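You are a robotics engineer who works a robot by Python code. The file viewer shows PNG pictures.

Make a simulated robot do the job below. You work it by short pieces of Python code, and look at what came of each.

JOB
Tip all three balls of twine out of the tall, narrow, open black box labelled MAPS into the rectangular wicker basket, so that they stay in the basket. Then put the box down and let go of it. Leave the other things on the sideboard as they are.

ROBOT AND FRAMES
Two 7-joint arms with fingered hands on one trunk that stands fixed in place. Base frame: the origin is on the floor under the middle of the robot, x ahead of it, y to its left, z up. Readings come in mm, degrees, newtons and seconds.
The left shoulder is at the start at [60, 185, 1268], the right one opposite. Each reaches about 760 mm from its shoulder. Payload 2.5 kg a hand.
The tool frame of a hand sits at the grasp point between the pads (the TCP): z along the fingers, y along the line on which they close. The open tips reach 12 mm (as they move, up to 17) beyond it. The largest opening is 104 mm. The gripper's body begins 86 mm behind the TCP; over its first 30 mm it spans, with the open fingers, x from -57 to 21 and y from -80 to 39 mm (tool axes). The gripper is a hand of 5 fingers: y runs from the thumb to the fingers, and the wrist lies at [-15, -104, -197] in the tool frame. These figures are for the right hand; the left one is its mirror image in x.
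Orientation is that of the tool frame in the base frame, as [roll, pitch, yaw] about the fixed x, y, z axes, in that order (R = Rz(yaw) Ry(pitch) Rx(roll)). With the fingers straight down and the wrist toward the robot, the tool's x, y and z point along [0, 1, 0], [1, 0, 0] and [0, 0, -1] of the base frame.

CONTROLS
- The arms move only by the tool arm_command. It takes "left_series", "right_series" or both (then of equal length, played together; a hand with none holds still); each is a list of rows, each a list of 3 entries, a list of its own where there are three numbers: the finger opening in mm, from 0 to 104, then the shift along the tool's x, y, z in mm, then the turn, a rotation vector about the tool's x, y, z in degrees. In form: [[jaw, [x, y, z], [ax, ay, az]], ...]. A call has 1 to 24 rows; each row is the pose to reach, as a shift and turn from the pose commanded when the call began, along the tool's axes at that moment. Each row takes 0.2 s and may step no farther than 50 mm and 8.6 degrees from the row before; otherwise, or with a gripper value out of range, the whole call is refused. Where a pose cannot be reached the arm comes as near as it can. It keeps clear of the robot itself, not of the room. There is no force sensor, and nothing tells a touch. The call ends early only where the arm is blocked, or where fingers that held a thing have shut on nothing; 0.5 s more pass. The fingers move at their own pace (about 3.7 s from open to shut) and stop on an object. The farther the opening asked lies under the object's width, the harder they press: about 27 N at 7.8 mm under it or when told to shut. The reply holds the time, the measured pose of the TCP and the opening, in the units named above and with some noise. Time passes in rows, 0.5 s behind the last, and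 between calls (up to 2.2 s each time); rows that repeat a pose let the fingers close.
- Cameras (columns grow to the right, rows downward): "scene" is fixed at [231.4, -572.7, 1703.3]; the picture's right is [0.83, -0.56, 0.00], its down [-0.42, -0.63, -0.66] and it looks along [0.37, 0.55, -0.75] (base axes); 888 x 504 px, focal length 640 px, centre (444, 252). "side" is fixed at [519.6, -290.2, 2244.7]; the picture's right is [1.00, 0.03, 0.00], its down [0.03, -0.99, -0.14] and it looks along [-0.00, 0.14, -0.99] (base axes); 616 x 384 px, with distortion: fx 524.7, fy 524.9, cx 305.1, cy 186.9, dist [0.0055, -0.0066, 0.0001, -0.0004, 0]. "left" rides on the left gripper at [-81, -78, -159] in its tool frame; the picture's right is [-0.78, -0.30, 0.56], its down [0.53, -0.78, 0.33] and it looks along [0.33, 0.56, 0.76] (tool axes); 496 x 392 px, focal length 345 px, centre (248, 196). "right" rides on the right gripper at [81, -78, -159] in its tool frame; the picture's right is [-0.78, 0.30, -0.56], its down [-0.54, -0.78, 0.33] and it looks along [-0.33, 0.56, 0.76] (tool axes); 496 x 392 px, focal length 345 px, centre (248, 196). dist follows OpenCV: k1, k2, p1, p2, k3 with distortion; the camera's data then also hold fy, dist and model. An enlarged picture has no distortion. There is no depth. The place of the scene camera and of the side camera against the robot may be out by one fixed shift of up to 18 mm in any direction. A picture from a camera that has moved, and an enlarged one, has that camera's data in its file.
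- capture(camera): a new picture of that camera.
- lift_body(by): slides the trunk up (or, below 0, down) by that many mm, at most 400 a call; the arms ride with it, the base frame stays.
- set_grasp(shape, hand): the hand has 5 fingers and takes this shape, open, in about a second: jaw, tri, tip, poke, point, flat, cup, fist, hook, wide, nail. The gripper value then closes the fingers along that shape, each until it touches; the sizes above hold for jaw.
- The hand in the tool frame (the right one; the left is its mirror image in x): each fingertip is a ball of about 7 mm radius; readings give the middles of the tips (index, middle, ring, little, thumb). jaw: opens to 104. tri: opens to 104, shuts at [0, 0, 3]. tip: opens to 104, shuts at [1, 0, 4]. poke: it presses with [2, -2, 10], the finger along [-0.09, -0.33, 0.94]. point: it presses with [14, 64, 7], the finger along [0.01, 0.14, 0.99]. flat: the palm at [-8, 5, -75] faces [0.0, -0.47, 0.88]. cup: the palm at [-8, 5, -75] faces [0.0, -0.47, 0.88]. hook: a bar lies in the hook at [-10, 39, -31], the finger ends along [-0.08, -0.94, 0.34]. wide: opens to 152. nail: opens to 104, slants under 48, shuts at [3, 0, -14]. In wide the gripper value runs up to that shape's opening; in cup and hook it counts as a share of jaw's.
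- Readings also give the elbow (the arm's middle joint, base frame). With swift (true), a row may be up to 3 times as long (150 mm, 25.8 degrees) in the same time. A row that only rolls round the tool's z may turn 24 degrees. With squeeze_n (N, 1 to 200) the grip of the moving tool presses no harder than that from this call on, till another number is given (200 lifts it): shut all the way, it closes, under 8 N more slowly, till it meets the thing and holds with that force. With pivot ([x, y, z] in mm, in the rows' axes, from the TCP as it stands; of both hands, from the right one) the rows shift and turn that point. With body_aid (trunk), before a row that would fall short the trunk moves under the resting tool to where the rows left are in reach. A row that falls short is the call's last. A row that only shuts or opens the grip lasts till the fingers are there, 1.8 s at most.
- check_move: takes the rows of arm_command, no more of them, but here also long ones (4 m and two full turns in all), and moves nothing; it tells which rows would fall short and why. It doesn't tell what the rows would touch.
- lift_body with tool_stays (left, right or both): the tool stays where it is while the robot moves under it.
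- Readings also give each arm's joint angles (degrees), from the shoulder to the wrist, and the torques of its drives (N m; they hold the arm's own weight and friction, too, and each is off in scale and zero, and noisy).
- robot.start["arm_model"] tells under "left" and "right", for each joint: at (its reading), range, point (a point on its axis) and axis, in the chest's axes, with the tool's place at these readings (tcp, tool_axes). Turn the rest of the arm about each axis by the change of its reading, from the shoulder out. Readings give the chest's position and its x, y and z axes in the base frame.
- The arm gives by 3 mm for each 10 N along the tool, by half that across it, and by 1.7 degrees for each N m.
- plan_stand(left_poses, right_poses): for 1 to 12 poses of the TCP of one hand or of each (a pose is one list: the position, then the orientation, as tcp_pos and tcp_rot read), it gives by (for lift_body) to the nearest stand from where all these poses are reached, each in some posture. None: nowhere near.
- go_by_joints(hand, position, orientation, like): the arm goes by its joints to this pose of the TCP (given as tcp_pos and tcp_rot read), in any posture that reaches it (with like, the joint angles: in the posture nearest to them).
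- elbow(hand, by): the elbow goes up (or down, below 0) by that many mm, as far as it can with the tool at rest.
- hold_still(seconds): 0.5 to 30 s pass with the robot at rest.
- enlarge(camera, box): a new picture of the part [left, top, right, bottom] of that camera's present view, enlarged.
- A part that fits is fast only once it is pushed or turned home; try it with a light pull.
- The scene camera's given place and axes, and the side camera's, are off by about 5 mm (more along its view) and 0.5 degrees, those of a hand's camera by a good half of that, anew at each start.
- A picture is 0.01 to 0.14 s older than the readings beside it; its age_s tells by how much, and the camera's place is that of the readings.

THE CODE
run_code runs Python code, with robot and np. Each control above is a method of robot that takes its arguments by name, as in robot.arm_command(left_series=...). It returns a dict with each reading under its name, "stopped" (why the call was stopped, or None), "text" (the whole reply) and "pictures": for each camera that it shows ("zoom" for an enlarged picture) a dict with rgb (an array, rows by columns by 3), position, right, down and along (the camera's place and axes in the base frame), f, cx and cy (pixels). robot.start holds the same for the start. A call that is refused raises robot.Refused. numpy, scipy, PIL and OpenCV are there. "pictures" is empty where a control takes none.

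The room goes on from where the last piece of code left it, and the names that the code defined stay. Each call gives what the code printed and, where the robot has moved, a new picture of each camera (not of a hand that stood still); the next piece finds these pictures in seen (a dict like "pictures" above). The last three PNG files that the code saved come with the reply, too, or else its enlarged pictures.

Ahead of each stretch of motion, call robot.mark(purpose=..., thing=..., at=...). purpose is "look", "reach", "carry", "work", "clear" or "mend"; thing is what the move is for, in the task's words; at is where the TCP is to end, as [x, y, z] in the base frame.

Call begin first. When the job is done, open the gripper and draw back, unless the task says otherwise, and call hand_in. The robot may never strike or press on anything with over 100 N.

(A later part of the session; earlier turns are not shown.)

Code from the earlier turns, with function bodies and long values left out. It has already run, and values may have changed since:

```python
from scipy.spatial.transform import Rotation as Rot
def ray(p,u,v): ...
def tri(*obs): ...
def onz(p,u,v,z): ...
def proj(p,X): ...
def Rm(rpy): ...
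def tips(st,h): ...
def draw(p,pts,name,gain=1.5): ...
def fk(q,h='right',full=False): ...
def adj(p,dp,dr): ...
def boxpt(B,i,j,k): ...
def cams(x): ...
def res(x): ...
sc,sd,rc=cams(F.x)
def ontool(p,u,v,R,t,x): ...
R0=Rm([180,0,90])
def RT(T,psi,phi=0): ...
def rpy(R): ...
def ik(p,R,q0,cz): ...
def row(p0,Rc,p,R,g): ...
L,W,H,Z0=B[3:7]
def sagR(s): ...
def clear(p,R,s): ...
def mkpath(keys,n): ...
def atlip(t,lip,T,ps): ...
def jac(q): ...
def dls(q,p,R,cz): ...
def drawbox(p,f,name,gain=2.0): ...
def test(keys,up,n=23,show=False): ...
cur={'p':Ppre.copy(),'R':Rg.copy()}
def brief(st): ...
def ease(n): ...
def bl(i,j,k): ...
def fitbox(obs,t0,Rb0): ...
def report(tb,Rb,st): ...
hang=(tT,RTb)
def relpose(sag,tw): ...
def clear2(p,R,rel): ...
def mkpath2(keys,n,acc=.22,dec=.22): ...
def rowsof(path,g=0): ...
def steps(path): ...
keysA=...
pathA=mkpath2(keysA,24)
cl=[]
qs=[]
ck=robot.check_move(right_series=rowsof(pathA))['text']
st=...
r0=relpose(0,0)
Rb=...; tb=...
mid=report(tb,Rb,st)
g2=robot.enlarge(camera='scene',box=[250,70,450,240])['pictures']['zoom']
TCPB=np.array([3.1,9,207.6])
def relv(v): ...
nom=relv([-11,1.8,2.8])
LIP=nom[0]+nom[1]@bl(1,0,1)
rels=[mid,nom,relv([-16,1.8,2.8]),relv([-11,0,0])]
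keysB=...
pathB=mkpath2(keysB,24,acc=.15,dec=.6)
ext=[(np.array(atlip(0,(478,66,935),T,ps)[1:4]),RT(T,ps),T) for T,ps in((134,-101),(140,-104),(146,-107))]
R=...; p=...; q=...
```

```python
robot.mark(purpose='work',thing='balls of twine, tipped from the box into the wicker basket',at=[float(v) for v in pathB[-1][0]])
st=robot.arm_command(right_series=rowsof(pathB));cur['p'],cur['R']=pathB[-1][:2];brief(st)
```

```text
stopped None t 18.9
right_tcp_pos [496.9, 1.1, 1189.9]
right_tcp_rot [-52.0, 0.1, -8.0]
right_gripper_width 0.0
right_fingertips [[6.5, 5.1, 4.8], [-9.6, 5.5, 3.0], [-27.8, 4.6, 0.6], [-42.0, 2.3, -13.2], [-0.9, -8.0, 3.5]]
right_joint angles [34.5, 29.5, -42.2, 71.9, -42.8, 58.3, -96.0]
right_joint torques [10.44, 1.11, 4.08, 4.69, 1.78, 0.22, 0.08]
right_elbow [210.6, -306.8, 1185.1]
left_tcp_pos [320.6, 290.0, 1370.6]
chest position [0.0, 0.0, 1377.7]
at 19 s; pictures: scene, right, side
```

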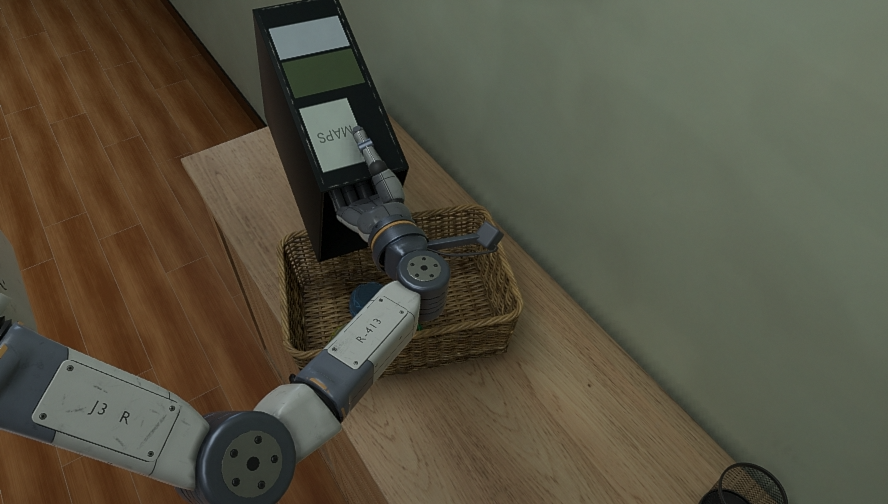

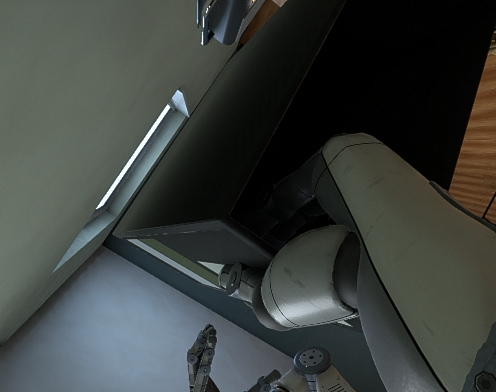

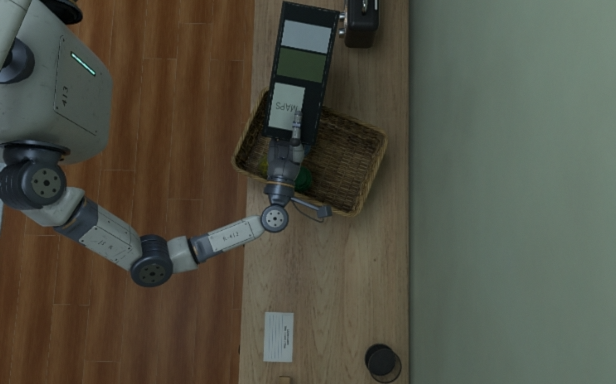

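```python
p=np.array(st['right_tcp_pos']);R=Rm(st['right_tcp_rot'])
tb,Rb=fitbox([(sc(seen['scene']),[((0,1,1),409,169),((0,-1,1),322,193),((0,-1,0),253,10),((1,-1,1),318,262)]),
 (rc(seen['right']),[((0,1,1),220,219),((0,1,0),112,235)]),
 (sd(seen['side']),[((0,1,0),340,11),((0,-1,0),283,1)])],p+R@nom[0],R@nom[1])
end=report(tb,Rb,st)
g1=robot.enlarge(camera='side',box=[225,110,395,225])['pictures']['zoom'];draw(g1,[],'c1.png',2.2)
g2=robot.enlarge(camera='scene',box=[270,200,530,390])['pictures']['zoom'];draw(g2,[],'c2.png',2)
```

```text
res [ 2.3 -3.2  2.2 -2.7  1.4 -1.   0.8 -1.1  2.1  0.2  2.7  0.9  0.7  1.   0.8  0.8]
box rpy [-175.2   66.1   86. ] tcp in box [  6.8  10.4 208.2] rel rotvec (tool) [-14.2   1.3   1.4]
0 0 [array([ 572.3,  179.7, 1278.7]), array([ 461.8,  196. , 1282.5])]
0 1 [array([ 533.1,  -61. , 1171. ]), array([ 422.7,  -44.7, 1174.8])]
1 0 [array([ 579.4,  283.4, 1044.3]), array([ 469. ,  299.6, 1048.1])]
1 1 [array([540.2,  42.7, 936.6]), array([429.8,  59. , 940.5])]
at 19 s; pictures: c1.png, c2.png
```

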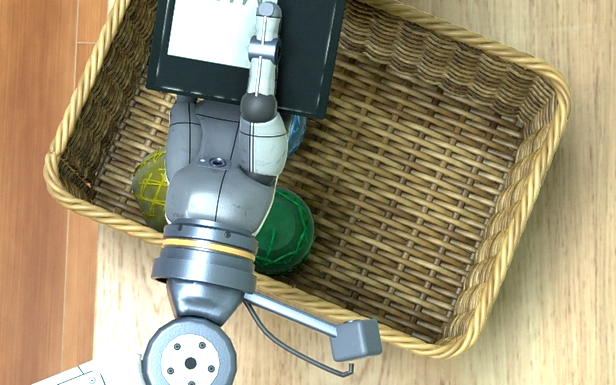

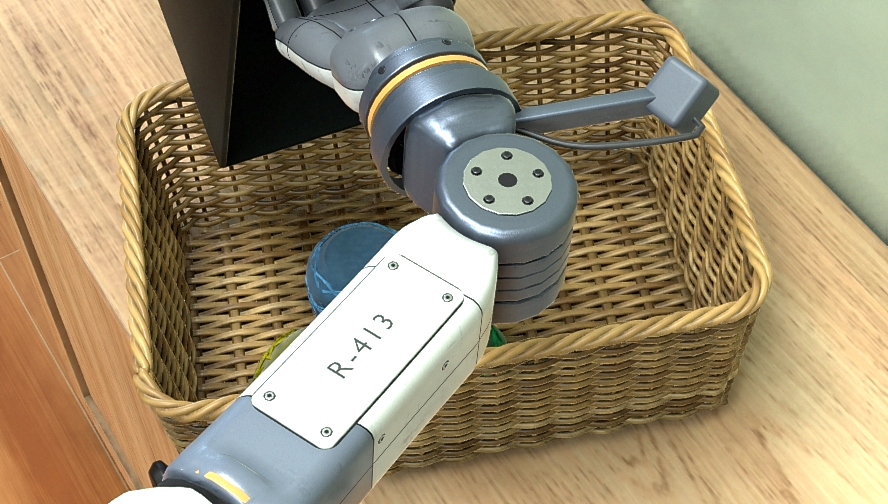

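```python
keysC=[[0,*cur['p'],128,-98],[1,485,-20,1275,92,-84],[2,478,-110,1300,56,-56],[3,476,-240,1280,26,-24],[3.6,486,-310,1205,8,-1],[4,497,-322,1125,-2,10]]
pathC=mkpath2(keysC,24,acc=.13,dec=.13);print(steps(pathC))
q=np.array(st['right_joint angles']);cl=[]
for p,R,T in pathC:
    q,e=dls(q,p,R,1378)
    rels=([hang,relv([14,0,0])] if T<50 else [])+([relv([0,0,0])] if T<75 else [])+([mid] if T>20 else [])+([end] if T>40 else [])
    cl.append(np.min([clear2(p,R,x) for x in rels],0));print(p,round(T),cl[-1].round(),q.round())
ck=robot.check_move(right_series=rowsof(pathC))['text'];print(ck)
```

```text
(np.float64(32.12617753584889), np.float64(8.97146976676178))
[ 494.2    0.8 1194.5] 126 [ 27. 225. 134.  46. 522.] [ 35.  31. -43.  74. -44.  57. -94.]
[ 493.     0.2 1207.1] 122 [ 40. 232. 143.  48. 520.] [ 38.  34. -45.  78. -46.  56. -88.]
[ 491.1   -2.1 1226.1] 116 [ 59. 240. 158.  63. 508.] [ 45.  38. -49.  82. -50.  56. -79.]
[ 488.9   -6.7 1246.8] 108 [ 73. 253. 178.  83. 478.] [ 54.  41. -53.  84. -54.  61. -70.]
[ 486.9  -12.8 1263.4] 100 [ 73. 266. 192. 116. 446.] [ 62.  41. -56.  83. -58.  69. -64.]
[ 485.  -20. 1275.] 92 [ 57. 264. 180. 156. 416.] [ 70.  40. -58.  80. -61.  77. -62.]
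[ 483.2  -31.  1282.9] 84 [ 53. 254. 170. 196. 389.] [ 77.  37. -61.  75. -63.  86. -63.]
[ 481.6  -46.7 1289.5] 77 [ 56. 237. 165. 233. 365.] [ 82.  35. -63.  70. -66.  95. -66.]
[ 480.2  -64.9 1294.6] 70 [ 56. 216. 164. 252. 349.] [ 87.  33. -65.  65. -69. 102. -72.]
[ 479.   -84.6 1298.2] 64 [ 44. 194. 164. 289. 334.] [ 91.  31. -67.  61. -72. 108. -79.]
[ 478.2 -105.1 1299.9] 58 [ 43. 170. 165. 323. 319.] [ 94.  30. -70.  60. -77. 111. -86.]
[ 477.5 -126.8 1299.5] 51 [ 42. 147. 166. 354. 302.] [ 96.  31. -72.  60. -81. 113. -93.]
[ 477.  -151.1 1297.5] 45 [ 41. 125. 164. 377. 279.] [  98.   33.  -73.   63.  -85.  113. -100.]
[ 476.6 -176.8 1294. ] 40 [ 37. 112. 158. 413. 255.] [  98.   36.  -74.   67.  -89.  113. -107.]
[ 476.2 -202.5 1289.3] 34 [ 41.  94. 153. 446. 218.] [  99.   40.  -75.   72.  -92.  110. -114.]
[ 476.  -227.1 1283.6] 29 [ 56.  79. 151. 476. 180.] [  98.   45.  -76.   78.  -96.  107. -121.]
[ 476.3 -249.8 1275.9] 24 [ 69.  68. 149. 504. 153.] [  97.   50.  -75.   84.  -98.  103. -127.]
[ 478.2 -271.9 1260. ] 19 [ 75.  60. 141. 531. 142.] [  95.   56.  -75.   90. -101.   96. -134.]
[ 481.3 -291.9 1238.5] 14 [ 74.  55. 129. 550. 126.] [  91.   62.  -75.   94. -103.   88. -141.]
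[ 484.9 -307.2 1212.8] 9 [ 70.  54. 115. 560.  96.] [  86.   68.  -76.   97. -105.   77. -148.]
[ 489.1 -315.8 1182.1] 5 [ 64.  47.  98. 552.  87.] [  81.   72.  -77.   99. -106.   65. -153.]
[ 493.2 -320.5 1152.5] 1 [ 58.  41.  80. 540.  96.] [  76.   74.  -79.  100. -107.   54. -158.]
[ 495.9 -321.9 1132.8] -1 [ 53.  37.  68. 531. 103.] [  73.   75.  -80.   99. -108.   48. -160.]
[ 497. -322. 1125.] -2 [ 51.  35.  63. 528. 107.] [  72.   75.  -81.   99. -108.   45. -161.]
every row is in reach
right fingertips at the last pose, as now bent (base frame): [[502.0, -316.0, 1122.0], [505.0, -332.0, 1123.0], [506.0, -349.0, 1126.0], [506.0, -363.0, 1139.0], [489.0, -325.0, 1122.0]]
at 19 s; pictures: scene, side
```

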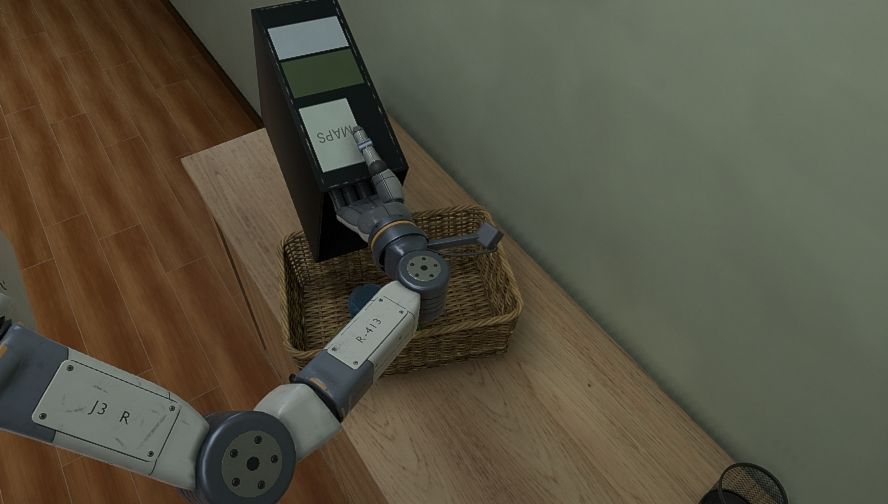

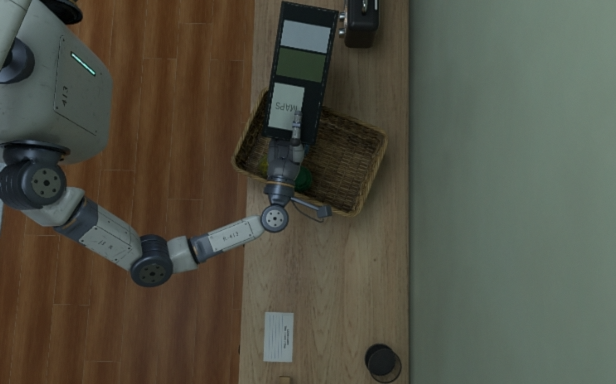

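```python
keysC=[[0,*cur['p'],128,-98],[1,485,-20,1280,92,-81],[2,478,-110,1303,56,-54],[3,476,-240,1282,27,-24],[3.6,485,-310,1215,11,-4],[4,494,-324,1145,3,4]]
pathC=mkpath2(keysC,24,acc=.13,dec=.13);print(steps(pathC))
cl=[]
for p,R,T in pathC:
    rels=([hang,relv([14,0,0])] if T<50 else [])+([relv([0,0,0])] if T<75 else [])+([mid] if T>20 else [])+([end] if T>40 else [])
    cl.append(np.min([clear2(p,R,x) for x in rels],0))
ck=robot.check_move(right_series=rowsof(pathC))['text'];print(ck,np.min(cl,0))
if ck.startswith('every row') and np.min(cl)>25 and steps(pathC)[1]<8.58:
    robot.mark(purpose='carry',thing='black box labelled MAPS',at=[494,-324,1145])
    st=robot.arm_command(right_series=rowsof(pathC));cur['p'],cur['R']=pathC[-1][:2];brief(st)
```

```text
(np.float64(31.693525153423323), np.float64(8.649977471383012))
every row is in reach
right fingertips at the last pose, as now bent (base frame): [[499.0, -319.0, 1141.0], [500.0, -335.0, 1142.0], [501.0, -352.0, 1145.0], [500.0, -366.0, 1158.0], [486.0, -326.0, 1143.0]] [26.7 42.1 65.9 47.  77.5]
at 19 s; pictures: scene, side
```

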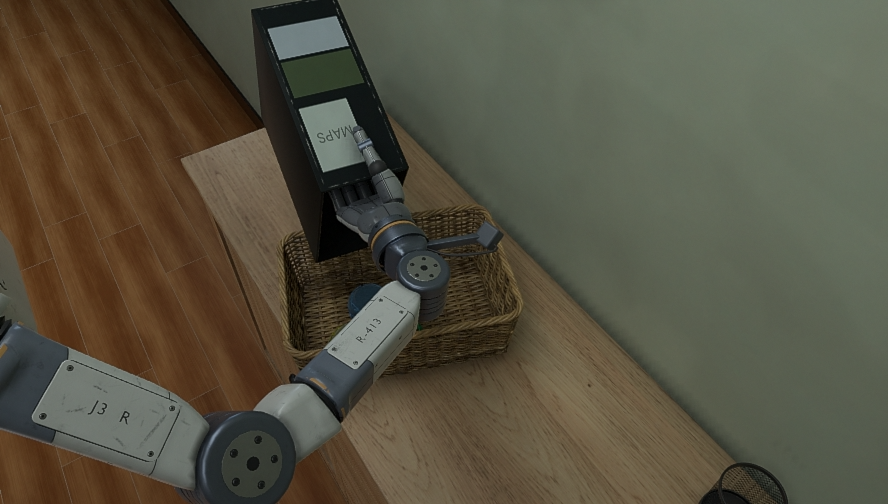

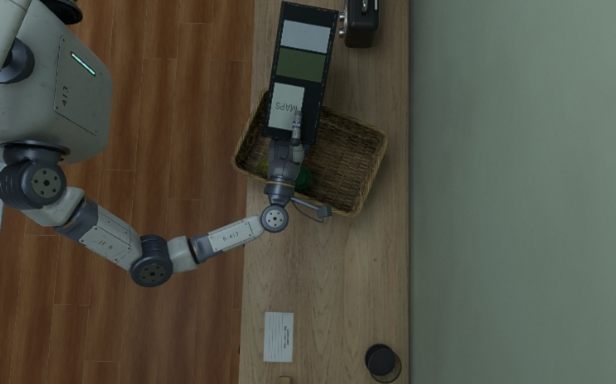

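```python
pathC=mkpath2(keysC,24,acc=.11,dec=.12);print(steps(pathC))
ck=robot.check_move(right_series=rowsof(pathC))['text'];print(ck)
if ck.startswith('every row') and steps(pathC)[1]<8.58:
    robot.mark(purpose='carry',thing='black box labelled MAPS',at=[494,-324,1145])
    st=robot.arm_command(right_series=rowsof(pathC));cur['p'],cur['R']=pathC[-1][:2];brief(st)
```

```text
(np.float64(31.586445528738054), np.float64(8.499536905825126))
every row is in reach
right fingertips at the last pose, as now bent (base frame): [[499.0, -319.0, 1141.0], [500.0, -335.0, 1142.0], [501.0, -352.0, 1145.0], [500.0, -366.0, 1158.0], [486.0, -326.0, 1143.0]]
stopped None t 24.6
right_tcp_pos [493.5, -324.1, 1144.3]
right_tcp_rot [-176.9, 0.2, 94.2]
right_gripper_width 0.0
right_fingertips [[4.7, 5.7, 3.4], [-11.5, 4.9, 4.2], [-27.0, 3.0, -0.9], [-43.6, 1.3, -13.1], [-0.1, -7.1, 1.8]]
right_joint angles [89.2, 72.8, -95.2, 97.9, -105.7, 53.0, -153.5]
right_joint torques [10.1, 0.7, 6.44, 0.12, -0.36, -0.94, 0.05]
right_elbow [158.0, -434.5, 1375.1]
left_tcp_pos [320.5, 289.7, 1370.7]
chest position [0.2, -1.0, 1377.7]
at 25 s; pictures: scene, right, side
```

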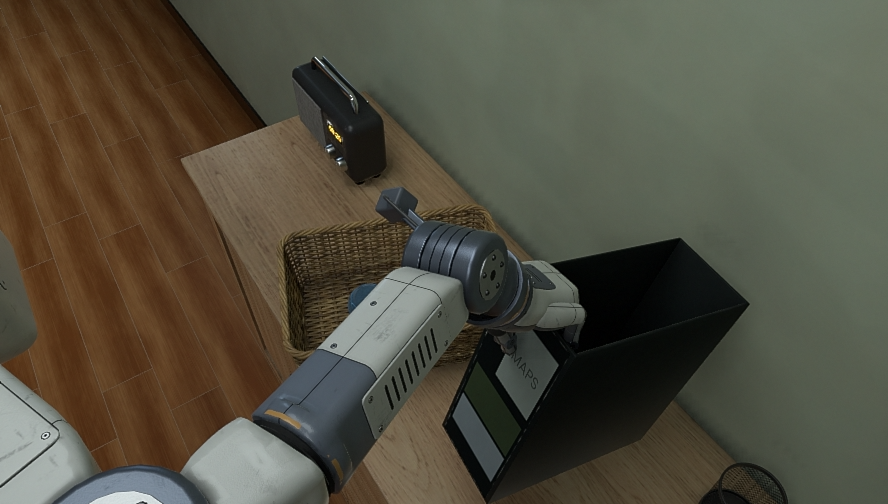

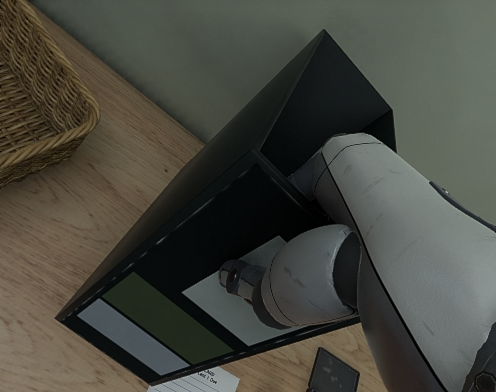

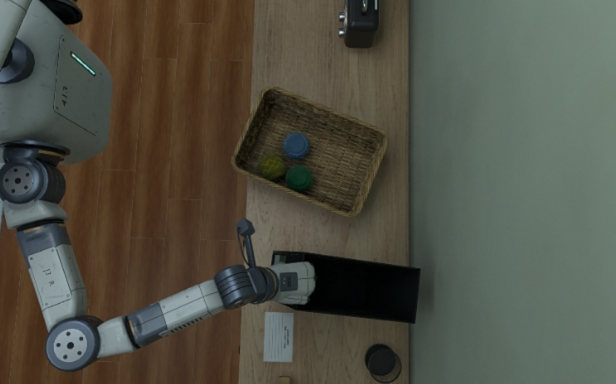

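```python
p=np.array(st['right_tcp_pos']);R=Rm(st['right_tcp_rot'])
tb,Rb=fitbox([(sc(seen['scene']),[((1,1,1),680,238),((1,-1,1),750,304),((0,1,0),443,425),((0,-1,1),575,355)]),
 (rc(seen['right']),[((1,1,1),324,29),((1,-1,1),394,110),((0,1,1),251,149),((0,1,0),54,318),((0,-1,0),151,387)]),
 (sd(seen['side']),[((1,1,1),421,268),((1,-1,1),415,324),((0,1,0),273,251)])],p+R@hang[0],R@hang[1])
hang2=report(tb,Rb,st)
Rbt=Rot.from_euler('zy',[0,1.0],degrees=True).as_matrix();Rbt=Rot.from_euler('z',5,degrees=True).as_matrix()@Rbt
Rt=Rbt@hang2[1].T
tbt=np.array([500,-331,Z0-1.0]);Pt=tbt-Rt@hang2[0];print(Pt,rpy(Rt))
from scipy.spatial.transform import Slerp
sl=Slerp([0,1],Rot.from_matrix([cur['R'],Rt]))
n=11;tt=np.linspace(0,1,n+1)[1:]
sm=lambda t:(lambda u:u*u*(3-2*u))(np.clip(t,0,1))
pathD=[(cur['p']+(Pt-cur['p'])*sm(t**.85),sl(sm(t/.65)).as_matrix(),0) for t in tt]
print(steps(pathD));q=np.array(st['right_joint angles'])
for p,R,T in pathD:
    q,e=dls(q,p,R,1378);print(p,clear2(p,R,hang2).round(),q.round())
print(robot.check_move(right_series=rowsof(pathD))['text'])
```

```text
res [ 1.1 -0.7  0.5 -0.9  0.8 -1.8  1.5  0.8  0.3 -0.3 -0.5  0.7 -1.2  0.2 -0.7  1.1  0.4  1.2  0.3  0.9  0.7 -0.6  0.6 -0.5]
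box rpy [-0.6 16.6 -6.4] tcp in box [  1.4  11.  206.5] rel rotvec (tool) [13.5  1.4 10.4]
0 0 [array([ 438.2, -275. ,  946.4]), array([ 426. , -386. ,  947.6])]
0 1 [array([ 514.1, -280.7, 1201.8]), array([ 501.9, -391.7, 1203. ])]
1 0 [array([ 682.3, -302.6,  873.2]), array([ 670.1, -413.6,  874.3])]
1 1 [array([ 758.3, -308.3, 1128.6]), array([ 746.1, -419.3, 1129.7])]
[ 504.1 -319.6 1011.9] [167.6   2.4 105.2]
(np.float64(17.58283596367857), np.float64(4.025994499246664))
[ 494.5 -323.8 1138.8] [ 97.  41.  64. 581.  88.] [  88.   73.  -96.   98. -107.   51. -153.]
[ 495.4 -323.4 1126.4] [ 92.  40.  59. 579.  94.] [  86.   74.  -96.   99. -109.   46. -154.]
[ 496.6 -322.9 1110.8] [ 86.  40.  54. 576. 103.] [  83.   75.  -98.   99. -112.   39. -154.]
[ 497.9 -322.3 1093.7] [ 79.  41.  49. 571. 112.] [  80.   76.  -99.   99. -115.   32. -153.]
[ 499.2 -321.7 1076.1] [ 73.  39.  44. 562. 119.] [  77.   76. -100.   98. -120.   24. -152.]
[ 500.5 -321.1 1059.3] [ 69.  38.  37. 555. 124.] [  73.   75. -100.   96. -126.   18. -149.]
[ 501.6 -320.6 1043.9] [ 66.  38.  26. 551. 126.] [  70.   74. -100.   94. -131.   15. -145.]
[ 502.6 -320.2 1030.8] [ 66.  37.  13. 551. 127.] [  67.   72.  -98.   92. -135.   13. -142.]
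[ 503.4 -319.9 1020.7] [ 66.  36.   3. 551. 127.] [  64.   71.  -97.   91. -137.   12. -140.]
[ 503.9 -319.6 1014.2] [ 65.  35.  -3. 550. 127.] [  62.   70.  -96.   89. -139.   12. -139.]
[ 504.1 -319.6 1011.9] [ 65.  35.  -5. 550. 127.] [  62.   70.  -96.   89. -140.   12. -138.]
every row is in reach
right fingertips at the last pose, as now bent (base frame): [[510.0, -313.0, 1010.0], [513.0, -329.0, 1010.0], [515.0, -345.0, 1014.0], [515.0, -361.0, 1027.0], [499.0, -321.0, 1009.0]]
at 25 s; pictures: scene, side
```

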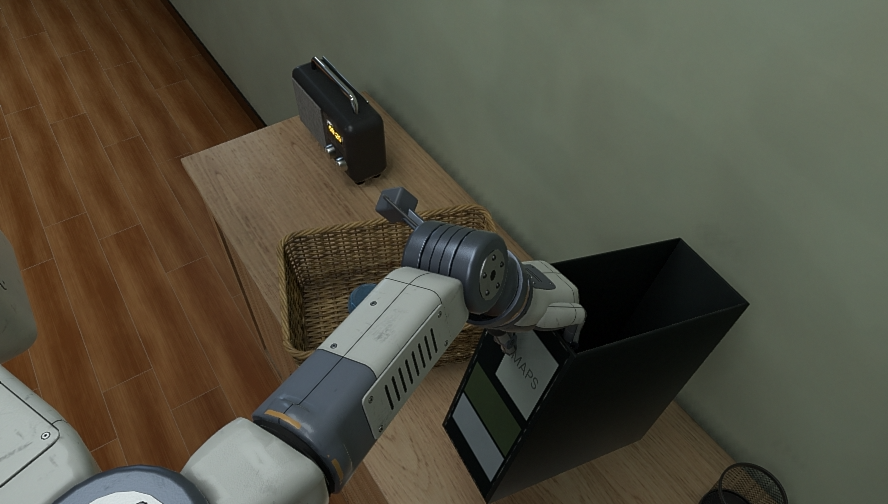

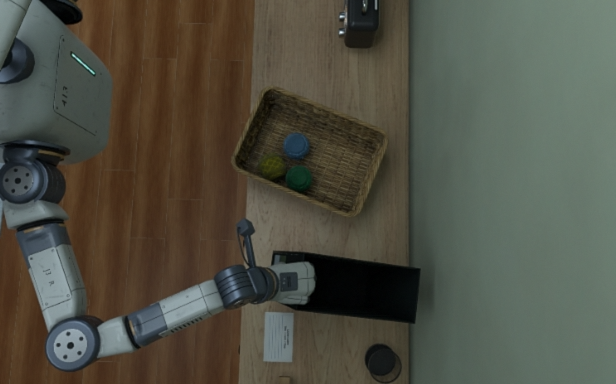

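```python
robot.mark(purpose='carry',thing='black box labelled MAPS',at=[float(v) for v in Pt])
st=robot.arm_command(right_series=rowsof(pathD));cur['p'],cur['R']=pathD[-1][:2];brief(st)
```

```text
stopped None t 27.2
right_tcp_pos [506.0, -319.9, 1013.7]
right_tcp_rot [167.6, 2.4, 105.2]
right_gripper_width 0.0
right_fingertips [[5.8, 5.9, 3.7], [-11.3, 4.8, 2.7], [-27.0, 3.0, -0.9], [-42.4, 1.4, -11.9], [-0.1, -7.1, 1.8]]
right_joint angles [61.4, 69.7, -94.7, 89.0, -138.4, 11.9, -139.8]
right_joint torques [8.03, 3.24, 5.33, 0.77, -0.21, -0.74, 0.12]
right_elbow [159.1, -432.2, 1322.6]
left_tcp_pos [320.4, 289.9, 1370.7]
chest position [0.1, -0.8, 1377.8]
at 27 s; pictures: scene, right, side
```

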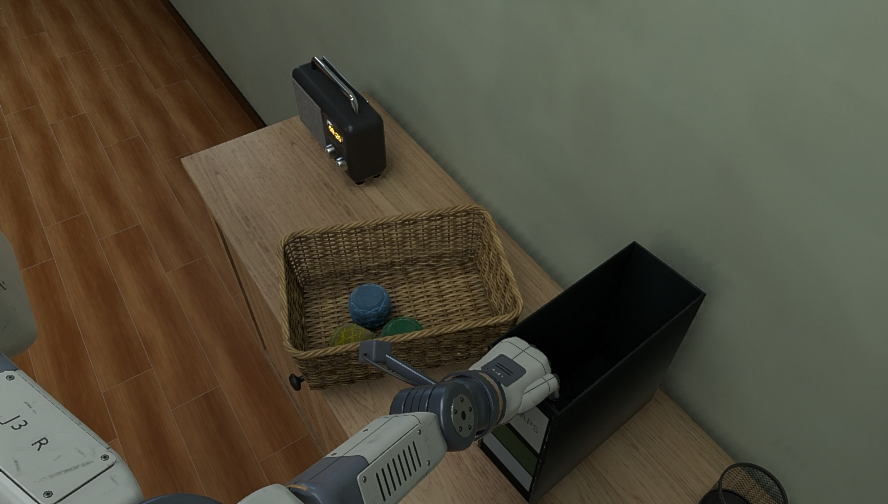

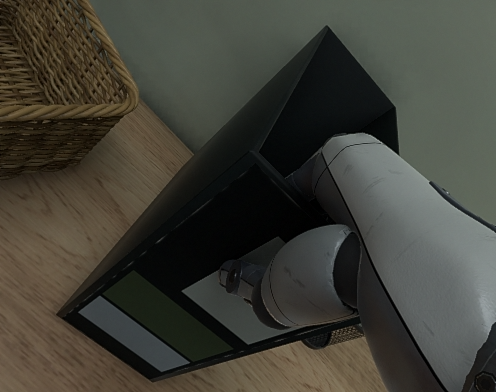

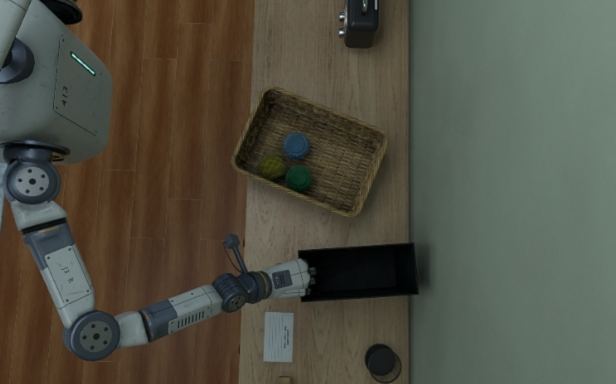

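```python
P0=cur['p'].copy()
offs=[(0,0,0),(0,0,8),(0,0,28),(0,0,56),(0,0,88),(-6,0,120),(-24,0,150),(-52,0,174),(-84,0,190),(-112,0,199),(-130,0,203),(-136,0,204)]
rr=[row(P0,cur['R'],P0+o,cur['R'],min(104,40+6*i)) for i,o in enumerate(offs)]
ck=robot.check_move(right_series=rr)['text'];print(ck)
if ck.startswith('every row'):
    robot.mark(purpose='clear',thing='black box labelled MAPS',at=[float(v) for v in P0+offs[-1]])
    st=robot.arm_command(right_series=rr);cur['p']=P0+offs[-1];brief(st)
    g1=robot.enlarge(camera='side',box=[200,60,460,384])['pictures']['zoom'];draw(g1,[],'c1.png',2.0)
```

```text
every row is in reach
right fingertips at the last pose, as now bent (base frame): [[374.0, -312.0, 1214.0], [377.0, -329.0, 1215.0], [379.0, -345.0, 1218.0], [379.0, -360.0, 1230.0], [363.0, -321.0, 1213.0]]
stopped None t 30.9
right_tcp_pos [368.4, -319.8, 1216.3]
right_tcp_rot [167.3, 2.5, 105.2]
right_gripper_width 98.4
right_fingertips [[5.8, 58.5, 1.8], [-10.9, 59.4, 3.8], [-27.8, 58.9, -0.4], [-43.1, 56.7, -18.7], [-0.1, -59.0, 1.6]]
right_joint angles [92.1, 110.8, -88.7, 133.1, -98.5, 44.0, -170.0]
right_joint torques [2.28, -0.53, 4.63, -0.08, -0.01, -0.88, 0.02]
right_elbow [-17.7, -443.5, 1374.1]
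left_tcp_pos [320.4, 290.0, 1370.7]
chest position [-0.3, 0.7, 1374.9]
at 31 s; pictures: scene, right, side, c1.png
```

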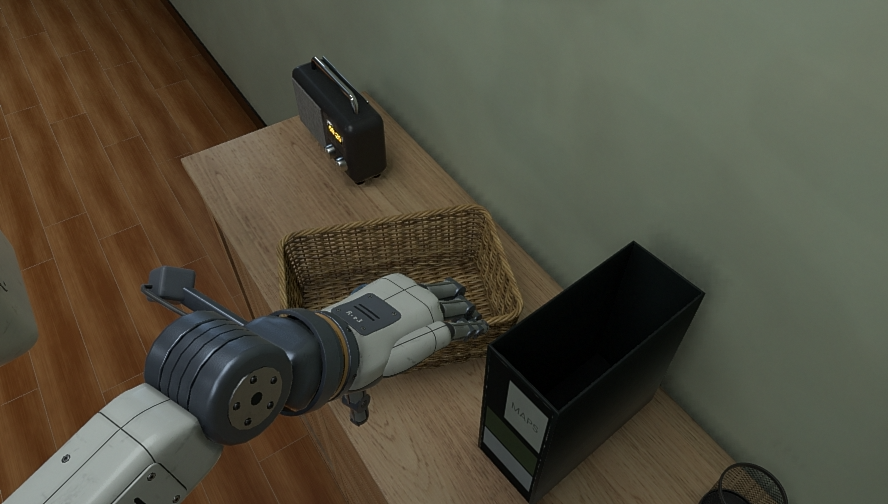

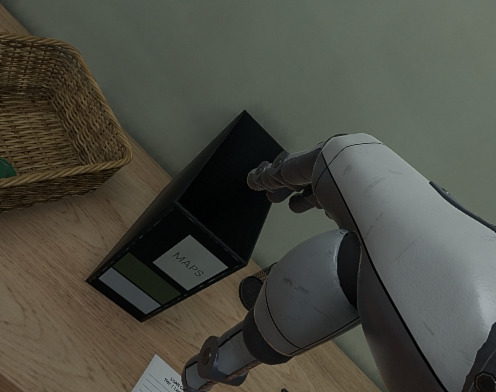

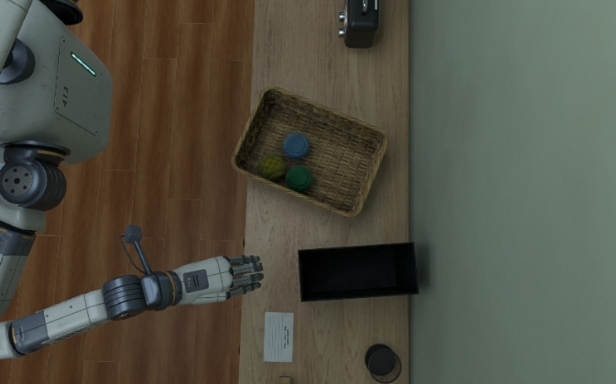

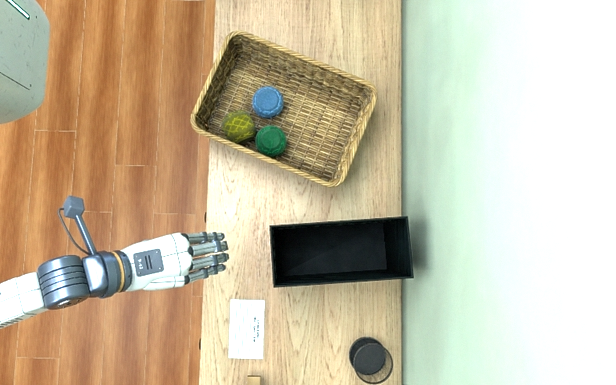

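Request:
hand_in()

```text
Handed in.
```

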